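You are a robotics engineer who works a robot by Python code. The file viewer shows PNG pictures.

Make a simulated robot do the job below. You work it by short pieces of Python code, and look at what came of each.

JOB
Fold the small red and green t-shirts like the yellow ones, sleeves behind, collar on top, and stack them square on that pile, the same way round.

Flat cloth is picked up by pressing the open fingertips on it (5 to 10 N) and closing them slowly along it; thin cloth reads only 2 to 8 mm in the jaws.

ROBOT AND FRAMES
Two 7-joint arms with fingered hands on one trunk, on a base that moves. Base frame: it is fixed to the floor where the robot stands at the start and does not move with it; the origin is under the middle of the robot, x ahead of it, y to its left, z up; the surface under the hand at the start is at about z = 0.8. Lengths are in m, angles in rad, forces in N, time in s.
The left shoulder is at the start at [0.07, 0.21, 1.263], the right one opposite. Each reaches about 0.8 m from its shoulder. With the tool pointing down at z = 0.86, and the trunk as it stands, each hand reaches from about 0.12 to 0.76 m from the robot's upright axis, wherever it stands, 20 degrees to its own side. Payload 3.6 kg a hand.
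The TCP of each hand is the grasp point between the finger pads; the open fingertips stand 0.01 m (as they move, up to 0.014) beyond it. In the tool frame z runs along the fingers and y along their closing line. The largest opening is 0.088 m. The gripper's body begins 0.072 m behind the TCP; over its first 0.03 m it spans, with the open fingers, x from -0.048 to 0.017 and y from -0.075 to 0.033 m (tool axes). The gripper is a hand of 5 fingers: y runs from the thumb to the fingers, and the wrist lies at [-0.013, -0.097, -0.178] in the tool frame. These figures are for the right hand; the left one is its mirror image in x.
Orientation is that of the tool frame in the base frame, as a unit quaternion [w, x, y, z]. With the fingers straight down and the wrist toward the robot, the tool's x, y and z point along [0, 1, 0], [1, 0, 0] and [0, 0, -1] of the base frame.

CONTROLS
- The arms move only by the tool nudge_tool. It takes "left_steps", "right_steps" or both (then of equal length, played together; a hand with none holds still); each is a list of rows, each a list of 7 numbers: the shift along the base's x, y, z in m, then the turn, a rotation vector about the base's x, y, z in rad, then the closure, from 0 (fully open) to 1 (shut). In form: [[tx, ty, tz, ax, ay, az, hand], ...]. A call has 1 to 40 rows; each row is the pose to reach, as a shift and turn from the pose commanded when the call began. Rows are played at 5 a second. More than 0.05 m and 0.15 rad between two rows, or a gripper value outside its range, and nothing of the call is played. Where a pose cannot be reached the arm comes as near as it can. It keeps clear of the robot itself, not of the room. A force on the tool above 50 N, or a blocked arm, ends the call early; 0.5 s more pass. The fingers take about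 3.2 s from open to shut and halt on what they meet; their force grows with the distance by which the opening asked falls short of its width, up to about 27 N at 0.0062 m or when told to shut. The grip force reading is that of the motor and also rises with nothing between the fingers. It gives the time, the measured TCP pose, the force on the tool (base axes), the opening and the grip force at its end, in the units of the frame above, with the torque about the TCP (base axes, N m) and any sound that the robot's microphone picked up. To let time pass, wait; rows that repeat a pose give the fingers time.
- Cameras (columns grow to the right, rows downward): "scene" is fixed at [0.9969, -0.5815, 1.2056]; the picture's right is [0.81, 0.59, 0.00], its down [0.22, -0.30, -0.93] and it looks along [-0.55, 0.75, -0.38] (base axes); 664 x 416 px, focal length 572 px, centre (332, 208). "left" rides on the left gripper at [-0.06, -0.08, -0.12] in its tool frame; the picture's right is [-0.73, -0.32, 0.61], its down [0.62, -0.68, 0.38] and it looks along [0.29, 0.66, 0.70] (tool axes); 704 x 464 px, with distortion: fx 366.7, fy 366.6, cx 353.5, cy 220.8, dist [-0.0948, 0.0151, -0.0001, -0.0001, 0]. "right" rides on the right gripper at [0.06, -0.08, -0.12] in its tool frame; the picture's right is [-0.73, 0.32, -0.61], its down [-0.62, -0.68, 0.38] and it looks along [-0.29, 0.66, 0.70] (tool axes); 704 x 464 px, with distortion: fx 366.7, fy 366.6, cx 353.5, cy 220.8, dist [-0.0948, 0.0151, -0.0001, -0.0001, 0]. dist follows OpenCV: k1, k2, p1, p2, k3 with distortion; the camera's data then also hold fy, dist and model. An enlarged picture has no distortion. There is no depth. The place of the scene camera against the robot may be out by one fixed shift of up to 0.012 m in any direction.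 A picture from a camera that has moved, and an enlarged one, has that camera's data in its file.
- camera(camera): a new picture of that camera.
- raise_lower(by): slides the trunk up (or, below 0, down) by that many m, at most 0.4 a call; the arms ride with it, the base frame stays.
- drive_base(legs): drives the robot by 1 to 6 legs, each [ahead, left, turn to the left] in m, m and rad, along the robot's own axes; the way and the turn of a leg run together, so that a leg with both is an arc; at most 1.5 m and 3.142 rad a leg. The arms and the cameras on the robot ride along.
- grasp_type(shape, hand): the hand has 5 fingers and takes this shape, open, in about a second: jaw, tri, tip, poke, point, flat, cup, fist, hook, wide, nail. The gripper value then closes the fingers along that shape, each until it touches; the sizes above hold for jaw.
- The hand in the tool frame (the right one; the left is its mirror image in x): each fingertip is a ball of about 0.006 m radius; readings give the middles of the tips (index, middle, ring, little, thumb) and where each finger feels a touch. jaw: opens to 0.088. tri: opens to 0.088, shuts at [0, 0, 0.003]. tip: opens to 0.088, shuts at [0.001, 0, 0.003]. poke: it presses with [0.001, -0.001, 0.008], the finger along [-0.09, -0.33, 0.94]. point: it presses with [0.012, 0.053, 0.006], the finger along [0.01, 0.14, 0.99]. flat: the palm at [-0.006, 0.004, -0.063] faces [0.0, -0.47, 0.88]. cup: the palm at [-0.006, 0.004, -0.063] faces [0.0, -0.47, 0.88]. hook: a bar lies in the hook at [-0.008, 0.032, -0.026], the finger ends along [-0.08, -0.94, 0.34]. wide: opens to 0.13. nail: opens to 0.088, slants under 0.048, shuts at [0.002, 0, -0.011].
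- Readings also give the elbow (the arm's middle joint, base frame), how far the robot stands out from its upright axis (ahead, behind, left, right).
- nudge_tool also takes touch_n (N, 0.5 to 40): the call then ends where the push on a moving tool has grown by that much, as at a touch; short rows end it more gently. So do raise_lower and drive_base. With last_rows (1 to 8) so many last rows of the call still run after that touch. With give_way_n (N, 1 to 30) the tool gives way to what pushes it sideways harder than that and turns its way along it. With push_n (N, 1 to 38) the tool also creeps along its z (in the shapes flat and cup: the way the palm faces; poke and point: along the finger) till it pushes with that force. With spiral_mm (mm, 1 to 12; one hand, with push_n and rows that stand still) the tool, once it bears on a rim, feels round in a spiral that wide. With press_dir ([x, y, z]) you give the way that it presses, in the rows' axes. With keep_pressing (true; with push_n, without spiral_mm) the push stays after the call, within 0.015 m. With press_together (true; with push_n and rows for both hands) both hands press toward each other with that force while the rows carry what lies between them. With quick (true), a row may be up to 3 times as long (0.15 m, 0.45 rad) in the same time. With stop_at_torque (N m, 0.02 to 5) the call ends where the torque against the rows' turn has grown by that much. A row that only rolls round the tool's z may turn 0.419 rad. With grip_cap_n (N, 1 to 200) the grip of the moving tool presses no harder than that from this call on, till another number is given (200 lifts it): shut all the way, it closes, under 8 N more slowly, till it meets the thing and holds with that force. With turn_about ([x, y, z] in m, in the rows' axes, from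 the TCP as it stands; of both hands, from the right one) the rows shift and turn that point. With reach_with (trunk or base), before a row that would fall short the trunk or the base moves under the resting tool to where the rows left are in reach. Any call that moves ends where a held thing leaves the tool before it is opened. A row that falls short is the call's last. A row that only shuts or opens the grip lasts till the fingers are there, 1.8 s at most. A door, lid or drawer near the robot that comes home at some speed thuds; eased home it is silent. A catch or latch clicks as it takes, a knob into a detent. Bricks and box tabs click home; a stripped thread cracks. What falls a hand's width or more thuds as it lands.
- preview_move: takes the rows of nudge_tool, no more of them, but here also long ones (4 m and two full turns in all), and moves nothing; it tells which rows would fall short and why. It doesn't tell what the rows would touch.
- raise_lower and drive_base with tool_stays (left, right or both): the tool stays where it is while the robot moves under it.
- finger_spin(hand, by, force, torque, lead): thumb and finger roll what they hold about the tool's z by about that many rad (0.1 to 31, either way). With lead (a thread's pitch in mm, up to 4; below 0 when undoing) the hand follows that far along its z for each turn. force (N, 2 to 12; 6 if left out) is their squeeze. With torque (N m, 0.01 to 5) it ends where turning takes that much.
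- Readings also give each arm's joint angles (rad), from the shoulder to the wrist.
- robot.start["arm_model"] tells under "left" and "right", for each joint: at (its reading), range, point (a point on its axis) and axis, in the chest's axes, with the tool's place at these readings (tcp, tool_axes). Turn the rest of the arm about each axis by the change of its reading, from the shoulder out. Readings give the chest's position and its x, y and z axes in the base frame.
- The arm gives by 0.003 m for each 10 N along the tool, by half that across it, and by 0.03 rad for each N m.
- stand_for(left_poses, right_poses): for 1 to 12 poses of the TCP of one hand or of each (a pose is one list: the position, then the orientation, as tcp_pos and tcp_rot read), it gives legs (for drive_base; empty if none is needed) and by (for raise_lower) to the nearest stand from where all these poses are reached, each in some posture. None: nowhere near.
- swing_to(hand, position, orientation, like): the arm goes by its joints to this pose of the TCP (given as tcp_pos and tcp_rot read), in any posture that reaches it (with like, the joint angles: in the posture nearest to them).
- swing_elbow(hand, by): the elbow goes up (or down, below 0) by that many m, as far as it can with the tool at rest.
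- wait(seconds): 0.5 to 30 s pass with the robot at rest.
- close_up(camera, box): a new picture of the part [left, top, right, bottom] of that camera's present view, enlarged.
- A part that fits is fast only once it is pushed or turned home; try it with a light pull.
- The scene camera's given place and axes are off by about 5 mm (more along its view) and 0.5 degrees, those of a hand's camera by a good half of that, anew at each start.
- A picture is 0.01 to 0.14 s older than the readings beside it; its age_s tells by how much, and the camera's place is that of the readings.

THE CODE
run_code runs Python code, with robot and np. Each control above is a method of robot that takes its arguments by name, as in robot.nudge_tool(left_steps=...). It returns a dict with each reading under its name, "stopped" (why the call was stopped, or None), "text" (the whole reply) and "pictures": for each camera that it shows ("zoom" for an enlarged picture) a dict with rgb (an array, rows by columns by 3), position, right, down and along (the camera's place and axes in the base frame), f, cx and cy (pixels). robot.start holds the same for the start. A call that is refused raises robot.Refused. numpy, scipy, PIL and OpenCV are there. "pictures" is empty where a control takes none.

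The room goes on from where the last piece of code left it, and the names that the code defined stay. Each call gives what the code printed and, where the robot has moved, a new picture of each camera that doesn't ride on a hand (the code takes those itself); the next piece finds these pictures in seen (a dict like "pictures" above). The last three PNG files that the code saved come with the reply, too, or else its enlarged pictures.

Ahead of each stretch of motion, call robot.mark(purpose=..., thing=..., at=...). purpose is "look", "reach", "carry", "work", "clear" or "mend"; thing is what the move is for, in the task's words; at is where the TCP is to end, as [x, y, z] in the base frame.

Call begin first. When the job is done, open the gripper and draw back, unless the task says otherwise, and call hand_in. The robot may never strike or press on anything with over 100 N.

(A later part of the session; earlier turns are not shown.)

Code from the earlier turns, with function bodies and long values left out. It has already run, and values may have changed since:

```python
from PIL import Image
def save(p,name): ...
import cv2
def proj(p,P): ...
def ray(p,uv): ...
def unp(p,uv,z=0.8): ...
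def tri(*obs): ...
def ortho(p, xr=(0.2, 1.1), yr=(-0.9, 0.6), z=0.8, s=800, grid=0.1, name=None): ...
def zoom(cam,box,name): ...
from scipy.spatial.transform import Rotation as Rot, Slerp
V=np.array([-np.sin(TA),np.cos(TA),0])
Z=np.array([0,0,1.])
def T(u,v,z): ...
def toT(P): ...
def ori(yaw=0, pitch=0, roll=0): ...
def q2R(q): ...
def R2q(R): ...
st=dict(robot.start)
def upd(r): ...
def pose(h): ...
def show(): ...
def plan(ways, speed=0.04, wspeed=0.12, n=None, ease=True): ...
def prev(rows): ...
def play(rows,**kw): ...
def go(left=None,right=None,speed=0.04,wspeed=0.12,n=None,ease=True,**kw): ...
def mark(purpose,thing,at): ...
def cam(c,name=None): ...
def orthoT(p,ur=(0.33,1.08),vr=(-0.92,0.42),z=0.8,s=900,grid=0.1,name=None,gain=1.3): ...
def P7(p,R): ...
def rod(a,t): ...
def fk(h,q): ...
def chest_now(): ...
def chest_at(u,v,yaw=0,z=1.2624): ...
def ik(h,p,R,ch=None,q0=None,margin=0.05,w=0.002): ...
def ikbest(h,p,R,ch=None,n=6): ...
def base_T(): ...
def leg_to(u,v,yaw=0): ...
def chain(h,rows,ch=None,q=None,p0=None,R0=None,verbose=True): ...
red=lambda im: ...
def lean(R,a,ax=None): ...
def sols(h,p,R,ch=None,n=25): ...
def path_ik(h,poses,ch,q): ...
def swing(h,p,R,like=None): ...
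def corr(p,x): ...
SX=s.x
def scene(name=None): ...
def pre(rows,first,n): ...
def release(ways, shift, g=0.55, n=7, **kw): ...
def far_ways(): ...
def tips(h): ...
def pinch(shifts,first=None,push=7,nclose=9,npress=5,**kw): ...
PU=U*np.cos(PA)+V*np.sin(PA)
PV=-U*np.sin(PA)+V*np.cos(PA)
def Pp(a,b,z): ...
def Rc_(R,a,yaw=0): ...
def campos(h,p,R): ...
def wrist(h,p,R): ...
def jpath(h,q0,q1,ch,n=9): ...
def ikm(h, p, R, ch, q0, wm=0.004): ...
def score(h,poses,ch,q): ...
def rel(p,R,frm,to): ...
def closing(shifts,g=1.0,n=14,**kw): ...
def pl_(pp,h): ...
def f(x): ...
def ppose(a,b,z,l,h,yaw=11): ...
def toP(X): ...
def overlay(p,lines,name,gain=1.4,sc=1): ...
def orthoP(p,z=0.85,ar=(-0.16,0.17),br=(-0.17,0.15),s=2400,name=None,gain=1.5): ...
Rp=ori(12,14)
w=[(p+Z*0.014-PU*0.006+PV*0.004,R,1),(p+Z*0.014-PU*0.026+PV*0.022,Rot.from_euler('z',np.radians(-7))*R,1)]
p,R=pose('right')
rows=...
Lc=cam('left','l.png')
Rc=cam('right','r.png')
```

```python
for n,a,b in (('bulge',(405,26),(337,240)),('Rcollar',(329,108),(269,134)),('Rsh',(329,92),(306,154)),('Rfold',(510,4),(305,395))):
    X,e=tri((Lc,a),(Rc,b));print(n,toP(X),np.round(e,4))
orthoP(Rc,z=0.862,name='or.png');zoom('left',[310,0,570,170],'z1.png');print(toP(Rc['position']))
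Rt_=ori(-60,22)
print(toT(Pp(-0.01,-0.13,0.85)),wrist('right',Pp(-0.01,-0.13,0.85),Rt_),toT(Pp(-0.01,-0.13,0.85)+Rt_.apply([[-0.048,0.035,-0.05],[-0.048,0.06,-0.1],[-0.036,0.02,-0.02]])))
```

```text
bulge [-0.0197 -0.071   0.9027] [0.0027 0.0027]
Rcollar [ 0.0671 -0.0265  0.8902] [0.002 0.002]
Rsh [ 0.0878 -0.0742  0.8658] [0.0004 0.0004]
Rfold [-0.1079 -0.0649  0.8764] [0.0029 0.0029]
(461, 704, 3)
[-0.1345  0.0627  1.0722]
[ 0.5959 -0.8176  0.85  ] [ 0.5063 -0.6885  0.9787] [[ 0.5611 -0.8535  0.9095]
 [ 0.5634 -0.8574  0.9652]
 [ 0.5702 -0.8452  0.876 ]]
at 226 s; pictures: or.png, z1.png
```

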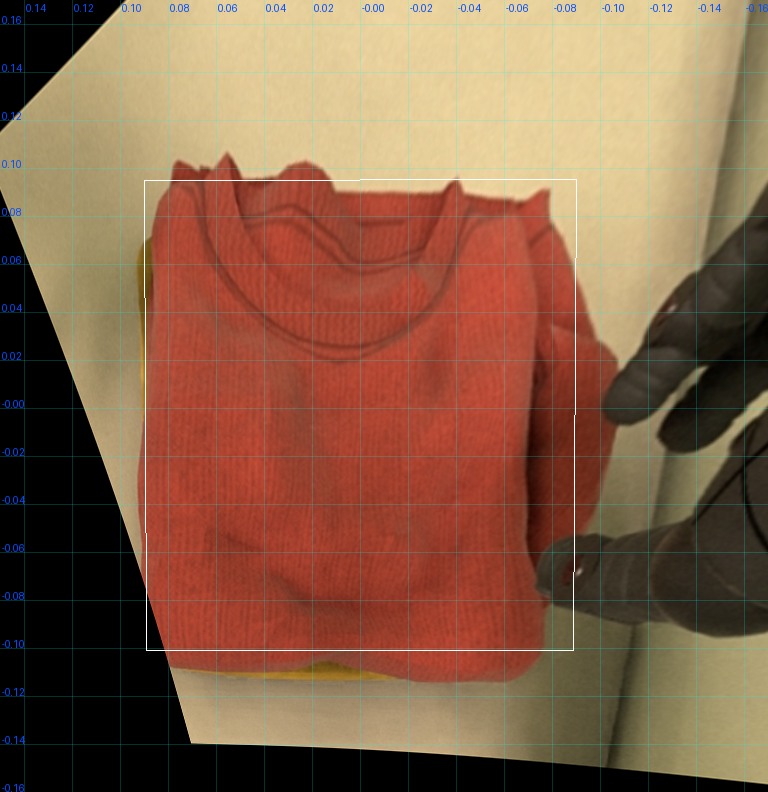

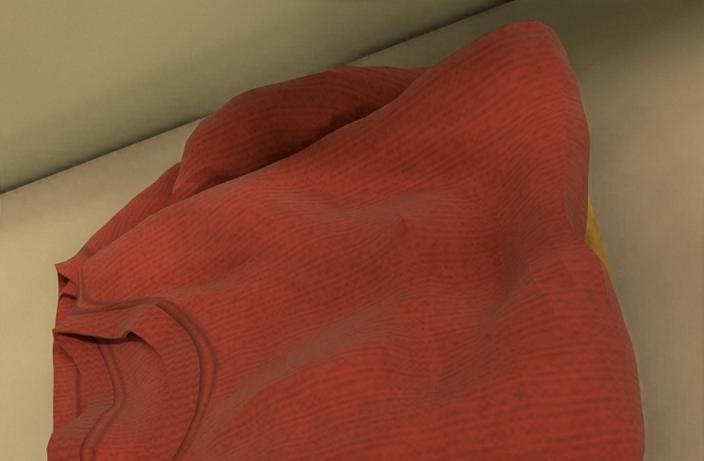

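```python
mark('reach','green t-shirt',T(0.59,0.20,0.99))
go(right=[(T(0.50,-0.62,1.02),ori(-10,5),0.3)])
upd(robot.drive_base(legs=[leg_to(0.18,-0.245,5)]));print(base_T())
rows=plan({'left':[(T(0.62,-0.05,1.0),ori(-5),0.3),(T(0.59,0.20,0.99),ori(25),0.3)],'right':[(T(0.58,-0.38,1.02),ori(20,5),0.3),(T(0.56,-0.30,1.03),ori(35,10),0.3)]});r=prev(rows)
if 'every row' in r['text']:
    play(rows);show();Lg=cam('left','l.png');Rg=cam('right','r.png')
```

```text
(np.float64(0.18336445710141297), np.float64(-0.2471376455983671), np.float64(4.720733508495852))
every row is in reach
left fingertips at the last pose, as now bent (base frame): [[0.588, 0.3, 0.986], [0.579, 0.313, 0.987], [0.572, 0.324, 0.99], [0.567, 0.336, 1.001], [0.524, 0.264, 0.987]]
right fingertips at the last pose, as now bent (base frame): [[0.621, -0.185, 1.034], [0.631, -0.195, 1.034], [0.64, -0.206, 1.037], [0.648, -0.216, 1.048], [0.572, -0.239, 1.021]]
t 234.2 stopped: None
left T [0.5914 0.2003 0.99  ] F [-0.1, -0.3, -0.4] w 0.0618 g 0.0 elb [0.268 0.272 1.32 ] q [0.942, 1.422, -1.55, 1.951, 0.471, -0.808, 1.436]
right T [ 0.5602 -0.2991  1.0304] F [1.0, 0.3, -0.3] w 0.0609 g 0.0 elb [ 0.321 -0.63   1.118] q [0.054, 0.7, -0.698, 2.414, 0.201, -1.169, 0.51]
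at 234 s; pictures: scene, l.png, r.png
```

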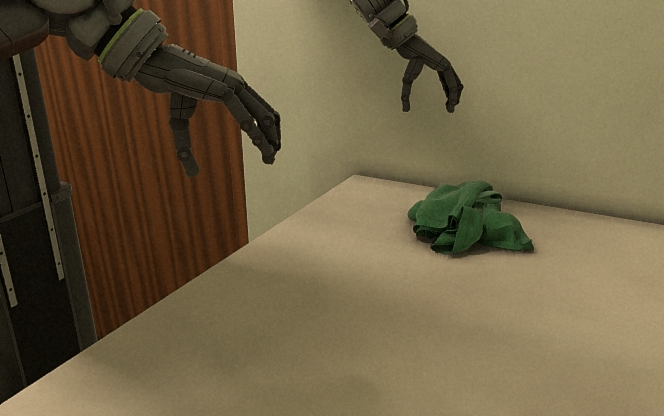

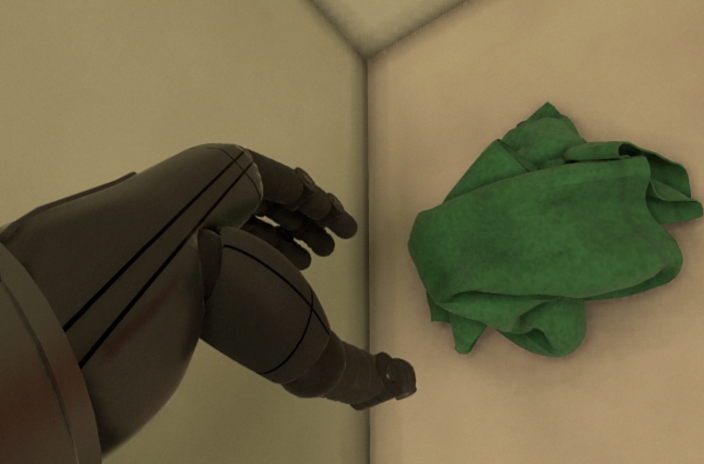

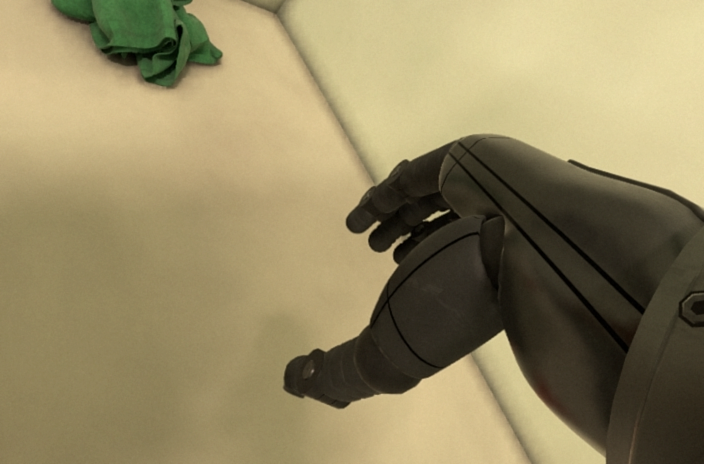

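```python
def zoomg(c,box,name,g=1.9,sc=1.5):
    p=robot.close_up(camera=c,box=box)['pictures']['zoom']
    if c=='scene': p=corr(p,SX)
    im=np.clip(p['rgb'].astype(float)*g,0,255).astype(np.uint8);I=Image.fromarray(im)
    if sc!=1:
        I=I.resize((int(I.width*sc),int(I.height*sc)),Image.LANCZOS);p=dict(p);p['f']*=sc;p['cx']=(p['cx']+0.5)*sc-0.5;p['cy']=(p['cy']+0.5)*sc-0.5;p['rgb']=cv2.resize(p['rgb'],I.size)
        if 'fy' in p: p['fy']*=sc
    I.save(name);return p
za=zoomg('left',[400,90,704,370],'z1.png',2.2);zb=zoomg('scene',[400,172,542,262],'z2.png',2.0);zc=zoomg('right',[50,0,230,100],'z3.png',2.0)
```

```text
at 234 s; pictures: z1.png, z2.png, z3.png
```

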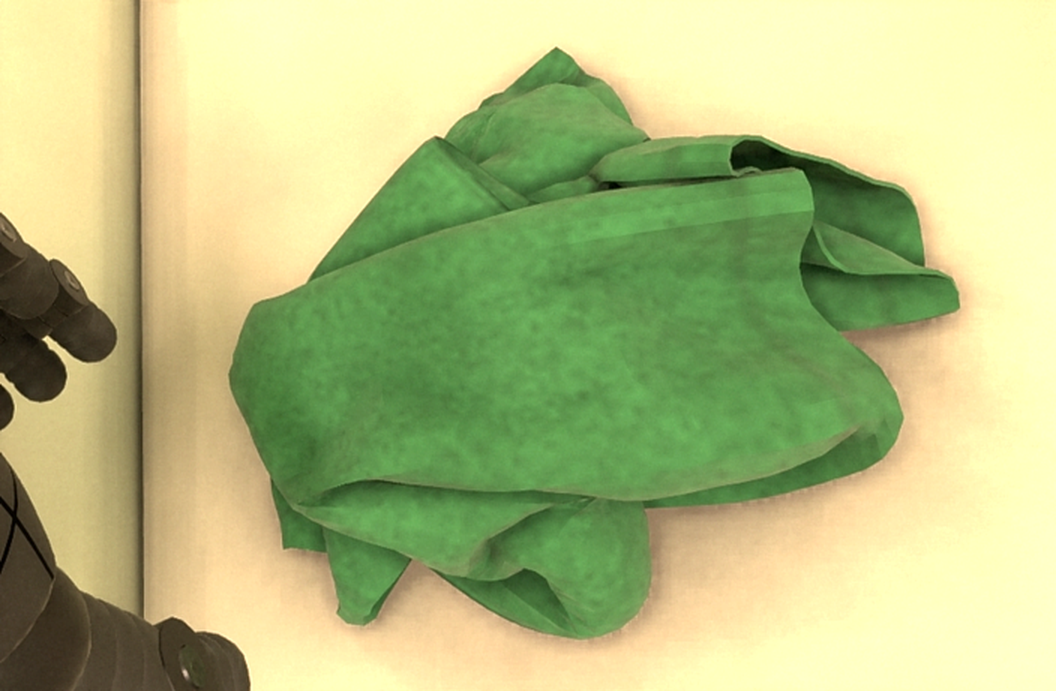

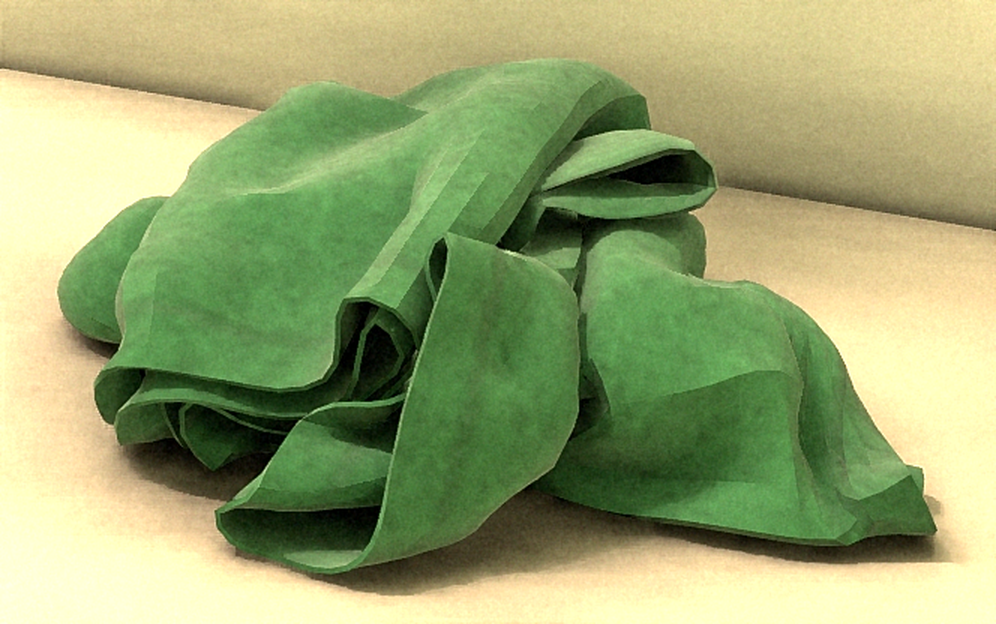

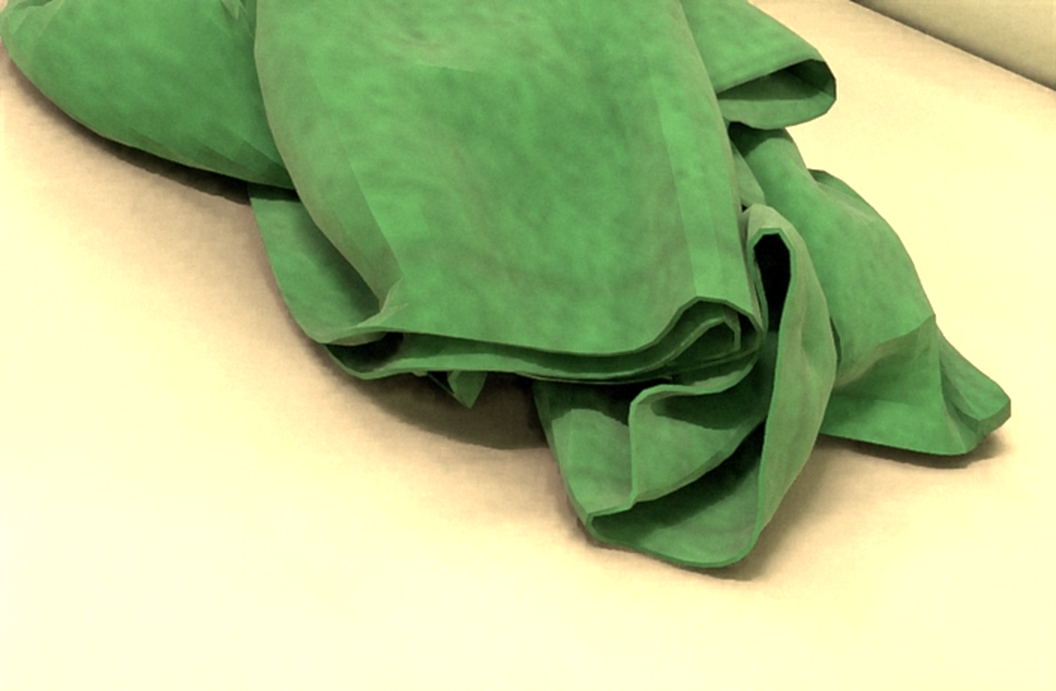

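```python
for n,obs in (('A',[(za,(903,418)),(zb,(98,385)),(zc,(328,347))]),('ridge',[(za,(803,172)),(zb,(350,298)),(zc,(700,298))]),('B',[(za,(958,295)),(zb,(217,515)),(zc,(587,520))]),('crest',[(za,(735,147)),(zb,(447,235)),(zc,(768,230))]),('zig',[(zb,(215,468)),(zc,(471,406))]),('fartip',[(za,(556,47)),(zb,(935,530)),(zc,(1008,415))]),('mid',[(za,(838,332)),(zb,(250,385)),(zc,(560,352))])):
    X,e=tri(*obs);print(n,toT(X),np.round(e,4))
orthoT(za,z=0.835,ur=(0.55,0.82),vr=(0.03,0.33),s=2800,grid=0.02,name='ol.png',gain=2.0);
```

```text
A [0.6192 0.0728 0.8256] [0.0069 0.0026 0.0089]
ridge [0.6792 0.0729 0.8605] [0.0052 0.001  0.0045]
B [0.6588 0.0473 0.8132] [0.0019 0.0009 0.0026]
crest [0.6927 0.086  0.8721] [0.0017 0.0026 0.0021]
zig [0.6461 0.0861 0.8054] [0.0006 0.0006]
fartip [0.7996 0.1181 0.8132] [0.0021 0.0023 0.0034]
mid [0.6536 0.0767 0.832 ] [0.0033 0.0025 0.0009]
at 234 s; pictures: ol.png
```

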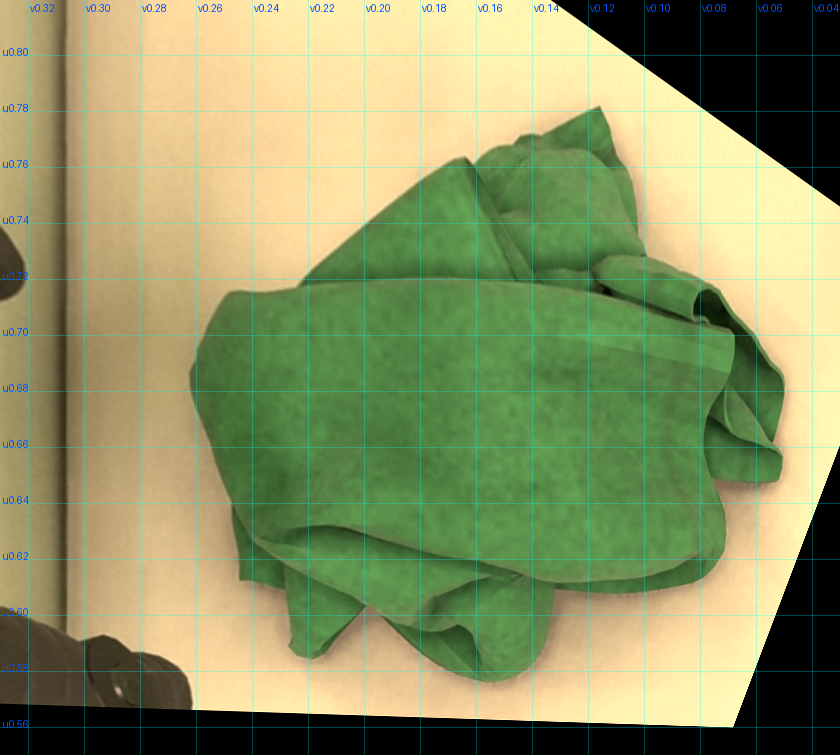

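```python
Ra=ori(0,22)
rows=plan({'left':[(T(0.605,0.11,0.90),ori(5,15),0.35),(T(0.617,0.091,0.855),Ra,0.4),(T(0.620,0.090,0.826),Ra,0.4)]},speed=0.025);r=prev(rows)
if 'every row' in r['text']:
    mark('reach','green t-shirt',T(0.62,0.09,0.826));play(rows);show();print(tips('left'))
    cam('left','l0.png')
    mark('work','green t-shirt',T(0.625,0.09,0.824));closing({'left':T(0.005,0,-0.002)},n=9);show()
    Lc=cam('left','l.png');zb=zoomg('scene',[380,160,560,270],'z2.png',1.8,1)
```

```text
every row is in reach
left fingertips at the last pose, as now bent (base frame): [[0.634, 0.18, 0.836], [0.632, 0.195, 0.837], [0.629, 0.208, 0.839], [0.625, 0.22, 0.85], [0.566, 0.175, 0.809]]
t 237.5 stopped: None
left T [0.6195 0.0906 0.8265] F [0.1, -0.4, 1.0] w 0.0525 g 0.0 elb [0.316 0.208 1.187] q [0.525, 0.942, -1.56, 1.457, -0.908, -0.641, 2.279]
right T [ 0.5603 -0.2995  1.0304] F [0.8, 0.6, -0.4] w 0.0609 g 0.0 elb [ 0.321 -0.63   1.118] q [0.054, 0.7, -0.698, 2.414, 0.201, -1.171, 0.51]
[[0.651  0.086  0.8354]
 [0.6513 0.0996 0.8354]
 [0.65   0.114  0.8384]
 [0.6472 0.1268 0.8483]
 [0.5887 0.0902 0.8121]]
t 241.2 stopped: None
left T [0.6241 0.0906 0.8241] F [0.1, -1.0, 0.9] w 0.0066 g 27.6 elb [0.318 0.206 1.184] q [0.527, 0.929, -1.555, 1.433, -0.913, -0.628, 2.286]
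right T [ 0.5603 -0.2995  1.0304] F [0.9, 0.0, -0.2] w 0.0609 g 0.0 elb [ 0.321 -0.63   1.118] q [0.054, 0.7, -0.698, 2.414, 0.201, -1.171, 0.51]
at 241 s; pictures: scene, l0.png, l.png, z2.png
```

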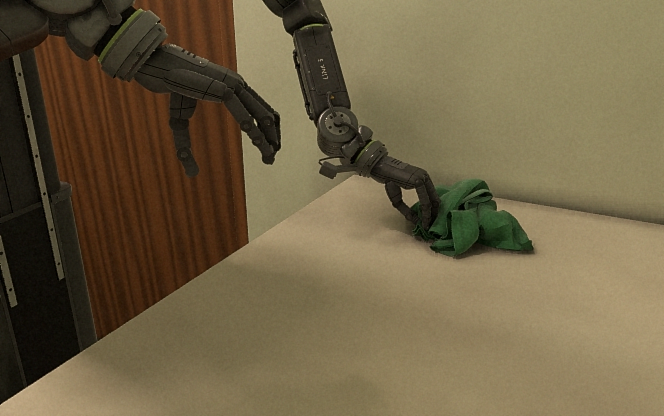

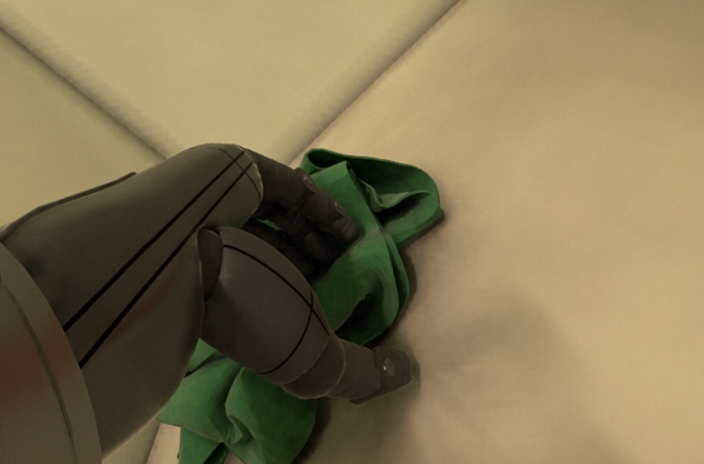

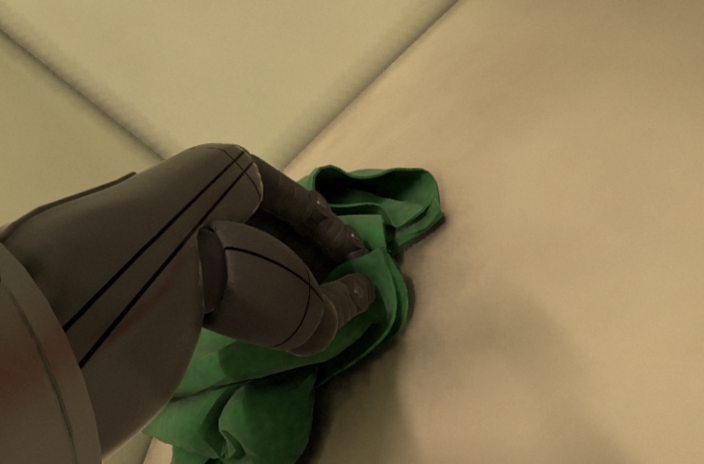

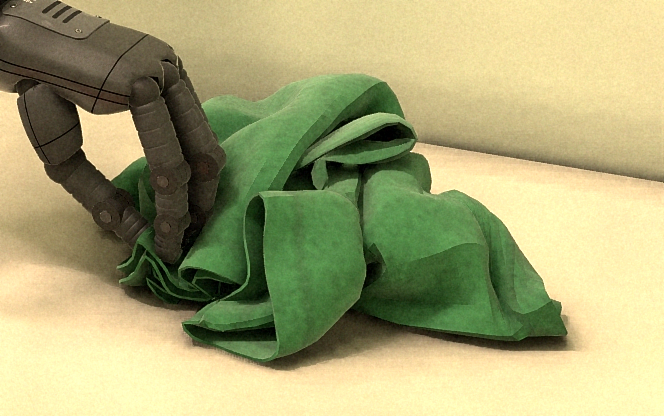

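```python
rows=plan({'left':[(T(0.62,0.085,0.95),ori(0,25),1),(T(0.63,0.03,1.15),ori(-10,35),1),(T(0.65,-0.08,1.30),ori(-20,45),1)],'right':[(T(0.55,-0.33,1.02),ori(38,15),0.2),(T(0.55,-0.36,1.0),ori(42,22),0.1),(T(0.55,-0.38,0.98),ori(45,30),0)]},speed=0.04);r=prev(rows)
if 'every row' in r['text']:
    mark('work','green t-shirt',T(0.65,-0.08,1.30));play(rows);show()
    Lc=cam('left','l.png');Rc=cam('right','r.png')
```

```text
left hand would fall short: row 14 (row 14: joint 4 at its end (1 is at the shoulder); short by 0.01 m and 0.017 rad; the last pose is in reach with the trunk moved by -0.05 m; with reach_with the robot looks for a place from which the rows are in reach)
left fingertips at the last pose, as now bent (base frame): [[0.664, 0.008, 1.305], [0.665, 0.022, 1.305], [0.662, 0.038, 1.303], [0.659, 0.05, 1.311], [0.654, 0.014, 1.301]]
right fingertips at the last pose, as now bent (base frame): [[0.616, -0.265, 0.996], [0.627, -0.274, 0.996], [0.637, -0.283, 0.998], [0.645, -0.295, 1.008], [0.581, -0.32, 0.959]]
at 245 s; pictures: scene
```

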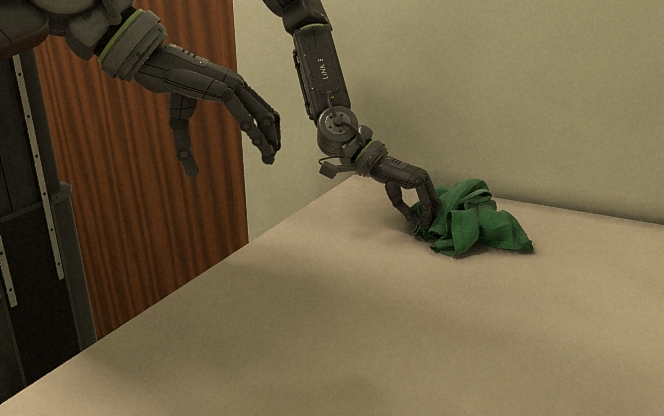

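```python
rows=plan({'left':[(T(0.64,0.085,0.95),ori(0,25),1),(T(0.69,0.03,1.15),ori(-10,32),1),(T(0.72,-0.09,1.30),ori(-20,40),1)],'right':[(T(0.55,-0.33,1.02),ori(38,15),0.2),(T(0.55,-0.36,1.0),ori(42,22),0.1),(T(0.55,-0.38,0.98),ori(45,30),0)]},speed=0.04);r=prev(rows)
if 'every row' in r['text']:
    mark('work','green t-shirt',T(0.72,-0.09,1.30));play(rows);show()
    Lc=cam('left','l.png');Rc=cam('right','r.png')
```

```text
every row is in reach
left fingertips at the last pose, as now bent (base frame): [[0.735, 0.008, 1.304], [0.736, 0.022, 1.304], [0.733, 0.038, 1.302], [0.73, 0.051, 1.311], [0.725, 0.014, 1.301]]
right fingertips at the last pose, as now bent (base frame): [[0.616, -0.265, 0.996], [0.627, -0.274, 0.996], [0.637, -0.283, 0.998], [0.645, -0.295, 1.008], [0.581, -0.32, 0.959]]
t 252.8 stopped: None
left T [ 0.72   -0.0906  1.2997] F [0.4, -1.2, 0.2] w 0.0054 g 27.5 elb [0.391 0.233 1.35 ] q [1.506, 1.038, -1.435, 2.244, 0.419, -0.829, 1.237]
right T [ 0.5497 -0.3797  0.98  ] F [0.3, 1.0, -1.8] w 0.0873 g 0.0 elb [ 0.244 -0.707  1.19 ] q [-0.433, 1.012, -0.414, 2.203, 0.068, -0.147, 0.553]
at 253 s; pictures: scene, l.png, r.png
```

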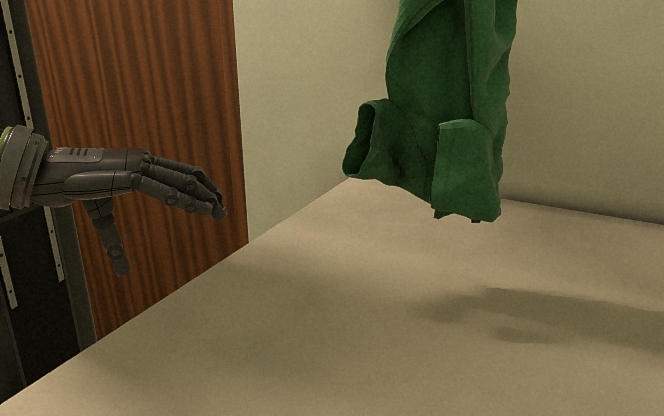

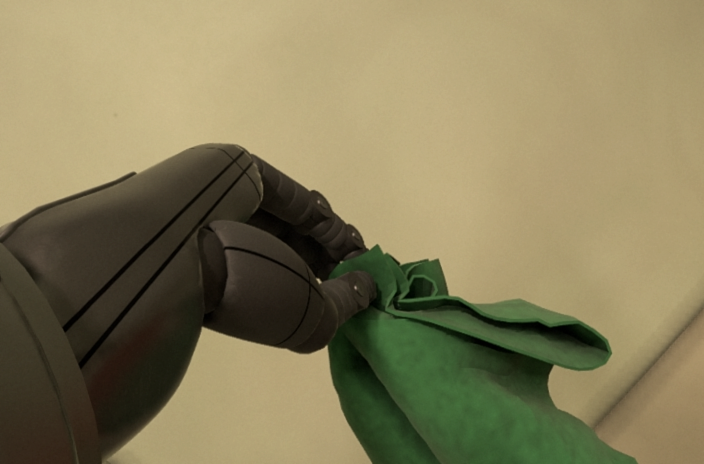

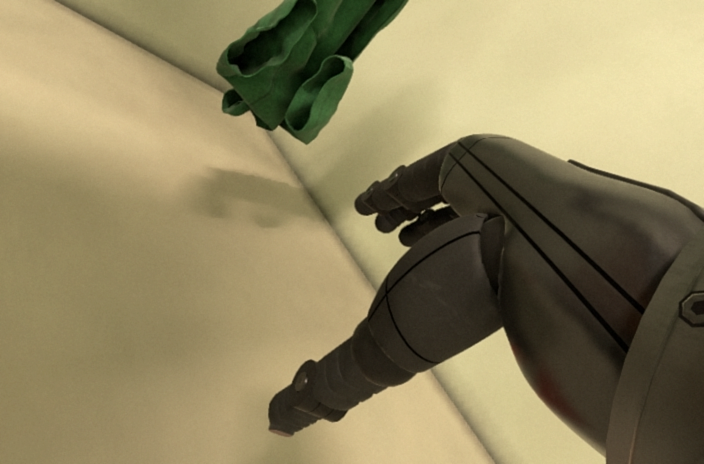

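```python
zb=zoomg('scene',[290,0,590,240],'z1.png',2.0);zc=zoomg('right',[200,0,420,150],'z2.png',2.4);za=zoomg('left',[300,220,660,464],'z3.png',2.0)
S=scene()
d=ray(S,(470,222))[0];o=np.array(S['position']);print([np.round(toT(o+d*(v-o@V)/(d@V)),3) for v in (-0.06,-0.09,-0.12)])
```

```text
[array([ 0.742, -0.06 ,  0.912]), array([ 0.749, -0.09 ,  0.925]), array([ 0.756, -0.12 ,  0.938])]
at 255 s; pictures: z1.png, z2.png, z3.png
```

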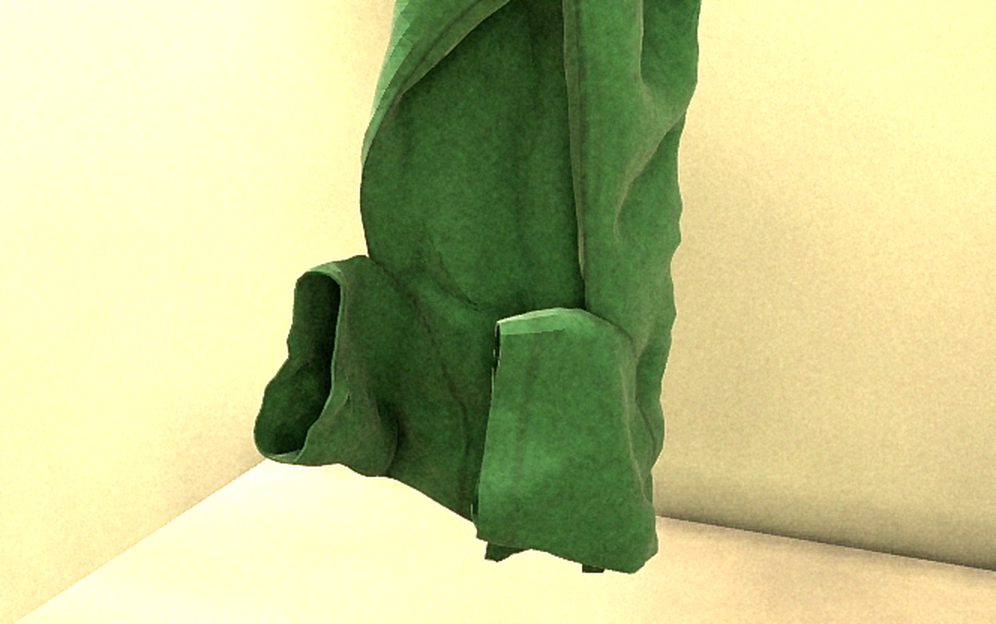

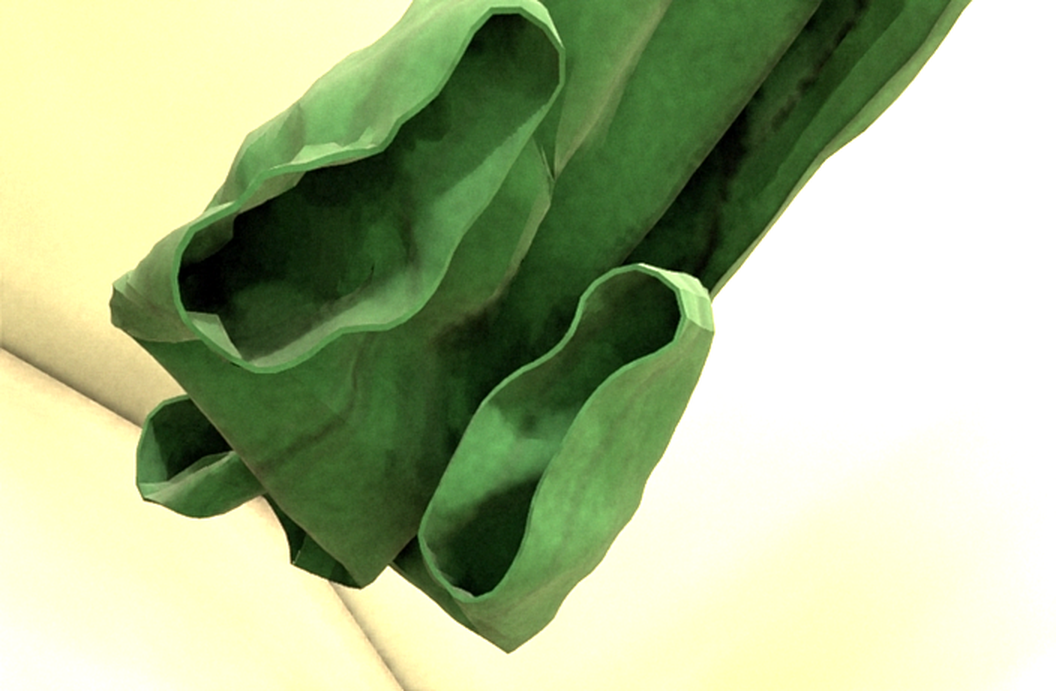

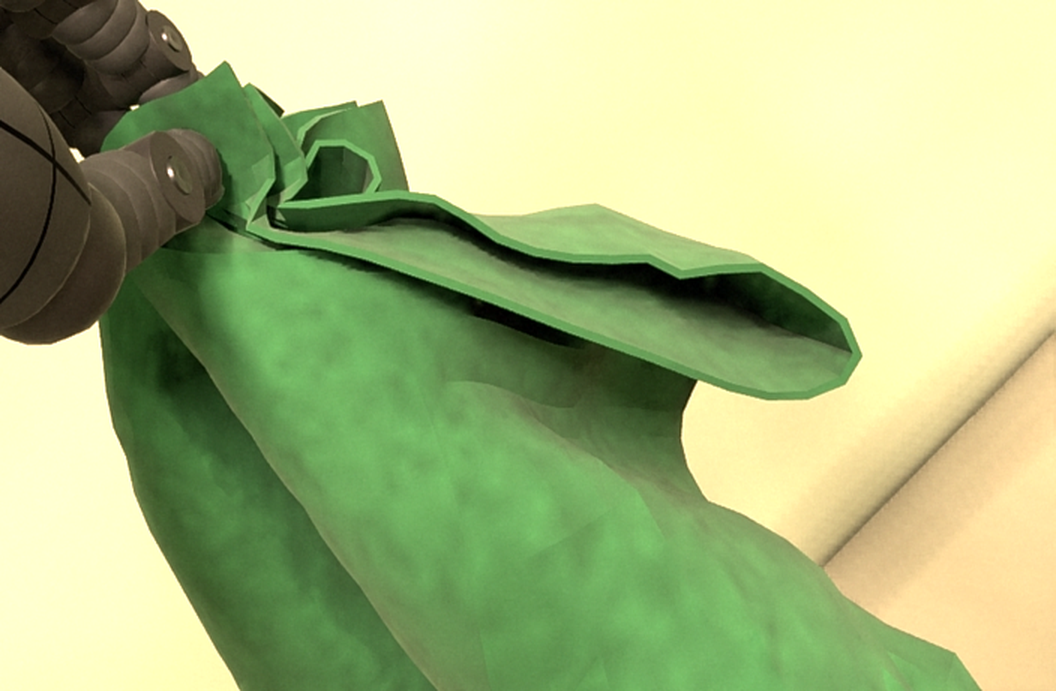

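```python
for n,a,b in (('S1top',(322,272),(510,8)),('S1bot',(272,455),(215,340)),('S2top',(498,324),(640,265)),('S2bot',(478,535),(455,595)),('S2sh',(640,572),(510,650)),('tip1',(490,558),(355,585)),('tip1b',(592,570),(355,585)),('tip1c',(490,558),(150,495)),('tip1d',(592,570),(293,560)),('tip1e',(490,558),(293,560)),('S1sh',(385,476),(115,322))):
    X,e=tri((zb,a),(zc,b));print(n,toT(X),np.round(e,4))
zoomg('scene',[415,170,515,235],'z1.png',2.6);zoomg('right',[215,80,325,150],'z2.png',3.0);
```

```text
S1top [ 0.6328 -0.124   1.0612] [0.0002 0.0002]
S1bot [ 0.6157 -0.1372  0.9764] [0.0009 0.0009]
S2top [ 0.711  -0.1138  1.0444] [0.0002 0.0002]
S2bot [ 0.7149 -0.1344  0.9542] [0.0008 0.0008]
S2sh [ 0.7797 -0.1029  0.9377] [0.0006 0.0006]
tip1 [ 0.7127 -0.1068  0.9333] [0.0002 0.0002]
tip1b [ 0.7503 -0.0659  0.9192] [0.0003 0.0003]
tip1c [ 0.6934 -0.0428  0.9057] [0.0003 0.0003]
tip1d [ 0.7453 -0.0437  0.9094] [0.0007 0.0007]
tip1e [ 0.7071 -0.0883  0.925 ] [0.0005 0.0005]
S1sh [ 0.6428 -0.0634  0.9481] [0.0002 0.0002]
at 255 s; pictures: z1.png, z2.png
```

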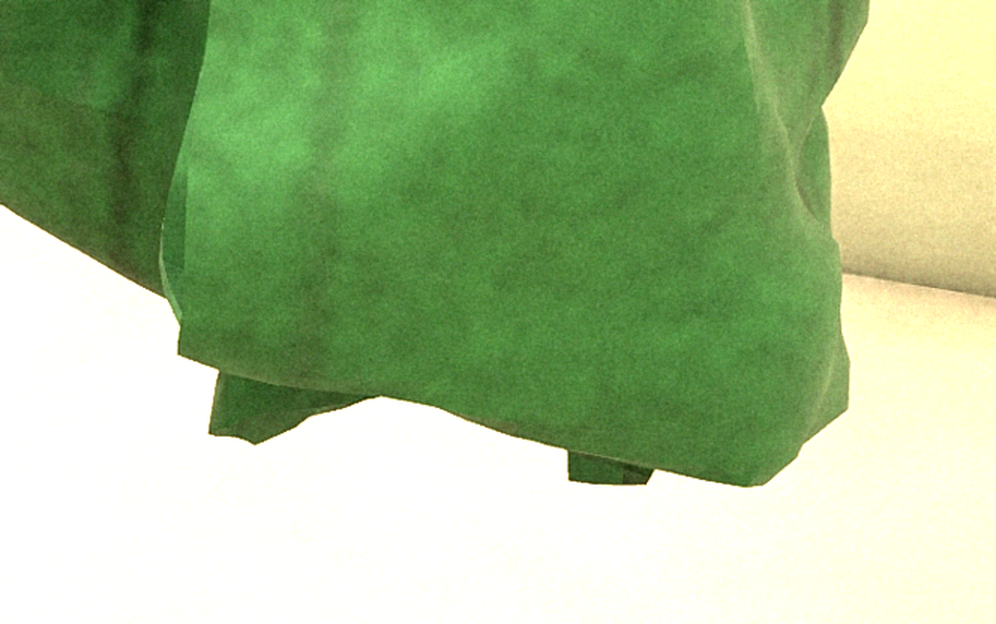

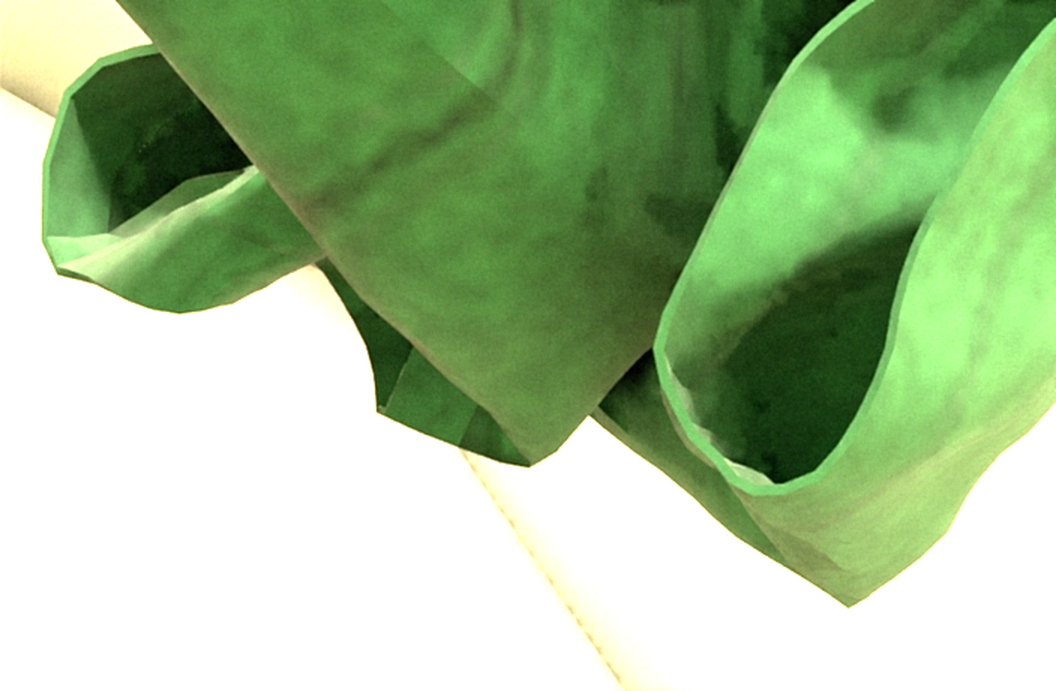

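```python
rows=plan({'left':[(T(0.69,-0.32,1.26),ori(-25,35),1),(T(0.68,-0.32,1.185),ori(-25,32),1),(T(0.67,-0.17,1.05),ori(-25,25),1),(T(0.66,0.0,0.91),ori(-25,15),1),(T(0.66,0.08,0.85),ori(-25,10),1)],'right':[(T(0.47,-0.52,1.04),ori(35,10),0),(None,None,None),(None,None,None),(T(0.50,-0.44,1.04),ori(25,0),0),(T(0.52,-0.40,1.04),ori(20,0),0)]},speed=0.035);r=prev(rows);print(len(rows['left']))
if 'every row' in r['text']:
    mark('work','green t-shirt',T(0.66,0.08,0.85));play(rows);show()
    Lc=cam('left','l.png');Rc=cam('right','r.png')
```

```text
right hand would fall short: row 19, 20, 21, 22, 23, 24, 25, 26, 27, 28, 29 (row 19: joint 4 at its end (1 is at the shoulder); short by 0.005 m and 0.035 rad; the last pose is in reach with the trunk moved by -0.35 m; with reach_with the robot looks for a place from which the rows are in reach)
left fingertips at the last pose, as now bent (base frame): [[0.65, 0.167, 0.848], [0.653, 0.181, 0.849], [0.651, 0.197, 0.851], [0.655, 0.208, 0.861], [0.641, 0.174, 0.851]]
right fingertips at the last pose, as now bent (base frame): [[0.614, -0.292, 1.037], [0.621, -0.304, 1.037], [0.628, -0.316, 1.04], [0.63, -0.33, 1.055], [0.529, -0.344, 1.039]]
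29
at 255 s; pictures: scene
```

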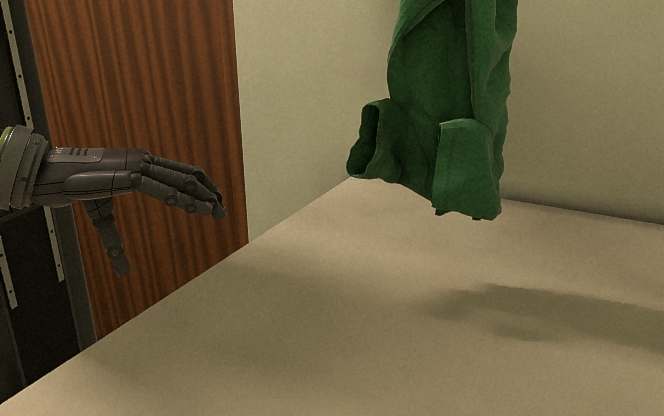

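```python
rows=plan({'left':[(T(0.69,-0.32,1.26),ori(-25,35),1),(T(0.68,-0.32,1.185),ori(-25,32),1),(T(0.67,-0.17,1.05),ori(-25,25),1),(T(0.66,0.0,0.91),ori(-25,15),1),(T(0.66,0.08,0.85),ori(-25,10),1)],'right':[(T(0.50,-0.54,1.0),ori(35,10),0),(None,None,None),(None,None,None),(T(0.55,-0.45,1.01),ori(25,0),0),(T(0.57,-0.40,1.01),ori(20,0),0)]},speed=0.035);r=prev(rows);print(len(rows['left']))
if 'every row' in r['text']:
    mark('work','green t-shirt',T(0.66,0.08,0.85));play(rows);show()
    Lc=cam('left','l.png');Rc=cam('right','r.png')
```

```text
every row is in reach
left fingertips at the last pose, as now bent (base frame): [[0.65, 0.167, 0.848], [0.653, 0.181, 0.849], [0.651, 0.197, 0.851], [0.655, 0.208, 0.861], [0.641, 0.174, 0.851]]
right fingertips at the last pose, as now bent (base frame): [[0.663, -0.285, 1.007], [0.671, -0.296, 1.007], [0.677, -0.309, 1.01], [0.679, -0.323, 1.025], [0.579, -0.336, 1.009]]
29
t 263.6 stopped: None
left T [0.6594 0.0806 0.8501] F [0.6, -1.0, 0.3] w 0.0054 g 26.8 elb [0.351 0.215 1.214] q [0.771, 0.96, -1.595, 1.356, -0.443, -0.017, 1.649]
right T [ 0.5703 -0.3996  1.0097] F [0.5, -0.3, 0.3] w 0.0873 g 0.1 elb [ 0.328 -0.695  1.181] q [0.077, 1.005, -0.646, 2.4, 0.353, -1.189, 0.81]
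at 264 s; pictures: scene, l.png, r.png
```

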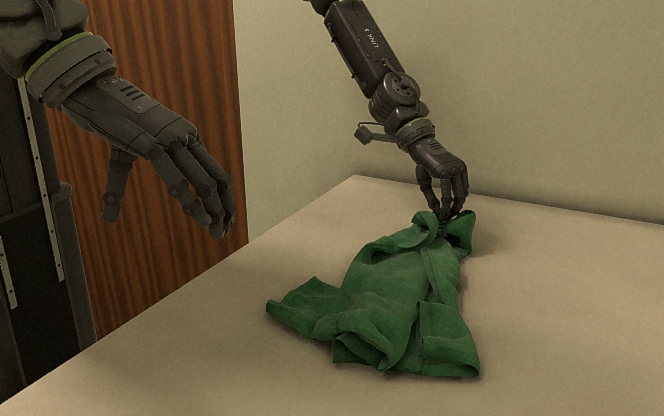

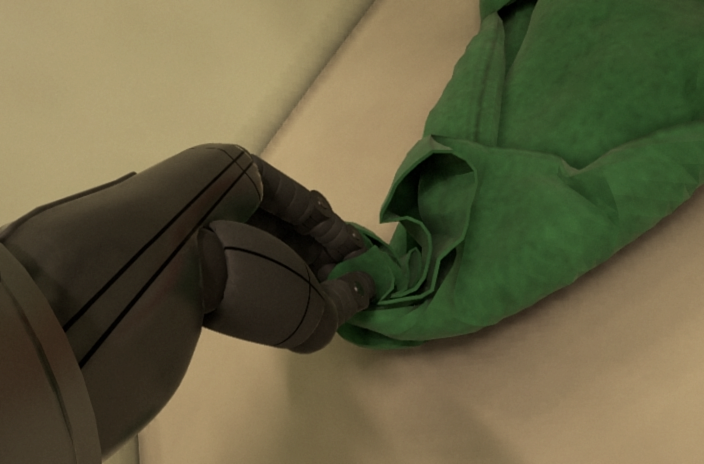

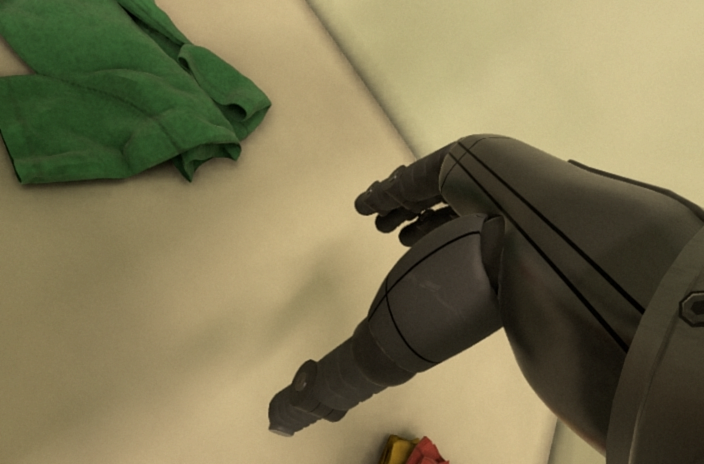

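```python
zb=zoomg('scene',[255,255,495,395],'z1.png',2.2);zc=zoomg('right',[0,0,290,195],'z2.png',2.2)
zb2=zoomg('scene',[315,300,435,380],'z3.png',2.8)
```

```text
at 267 s; pictures: z1.png, z2.png, z3.png
```

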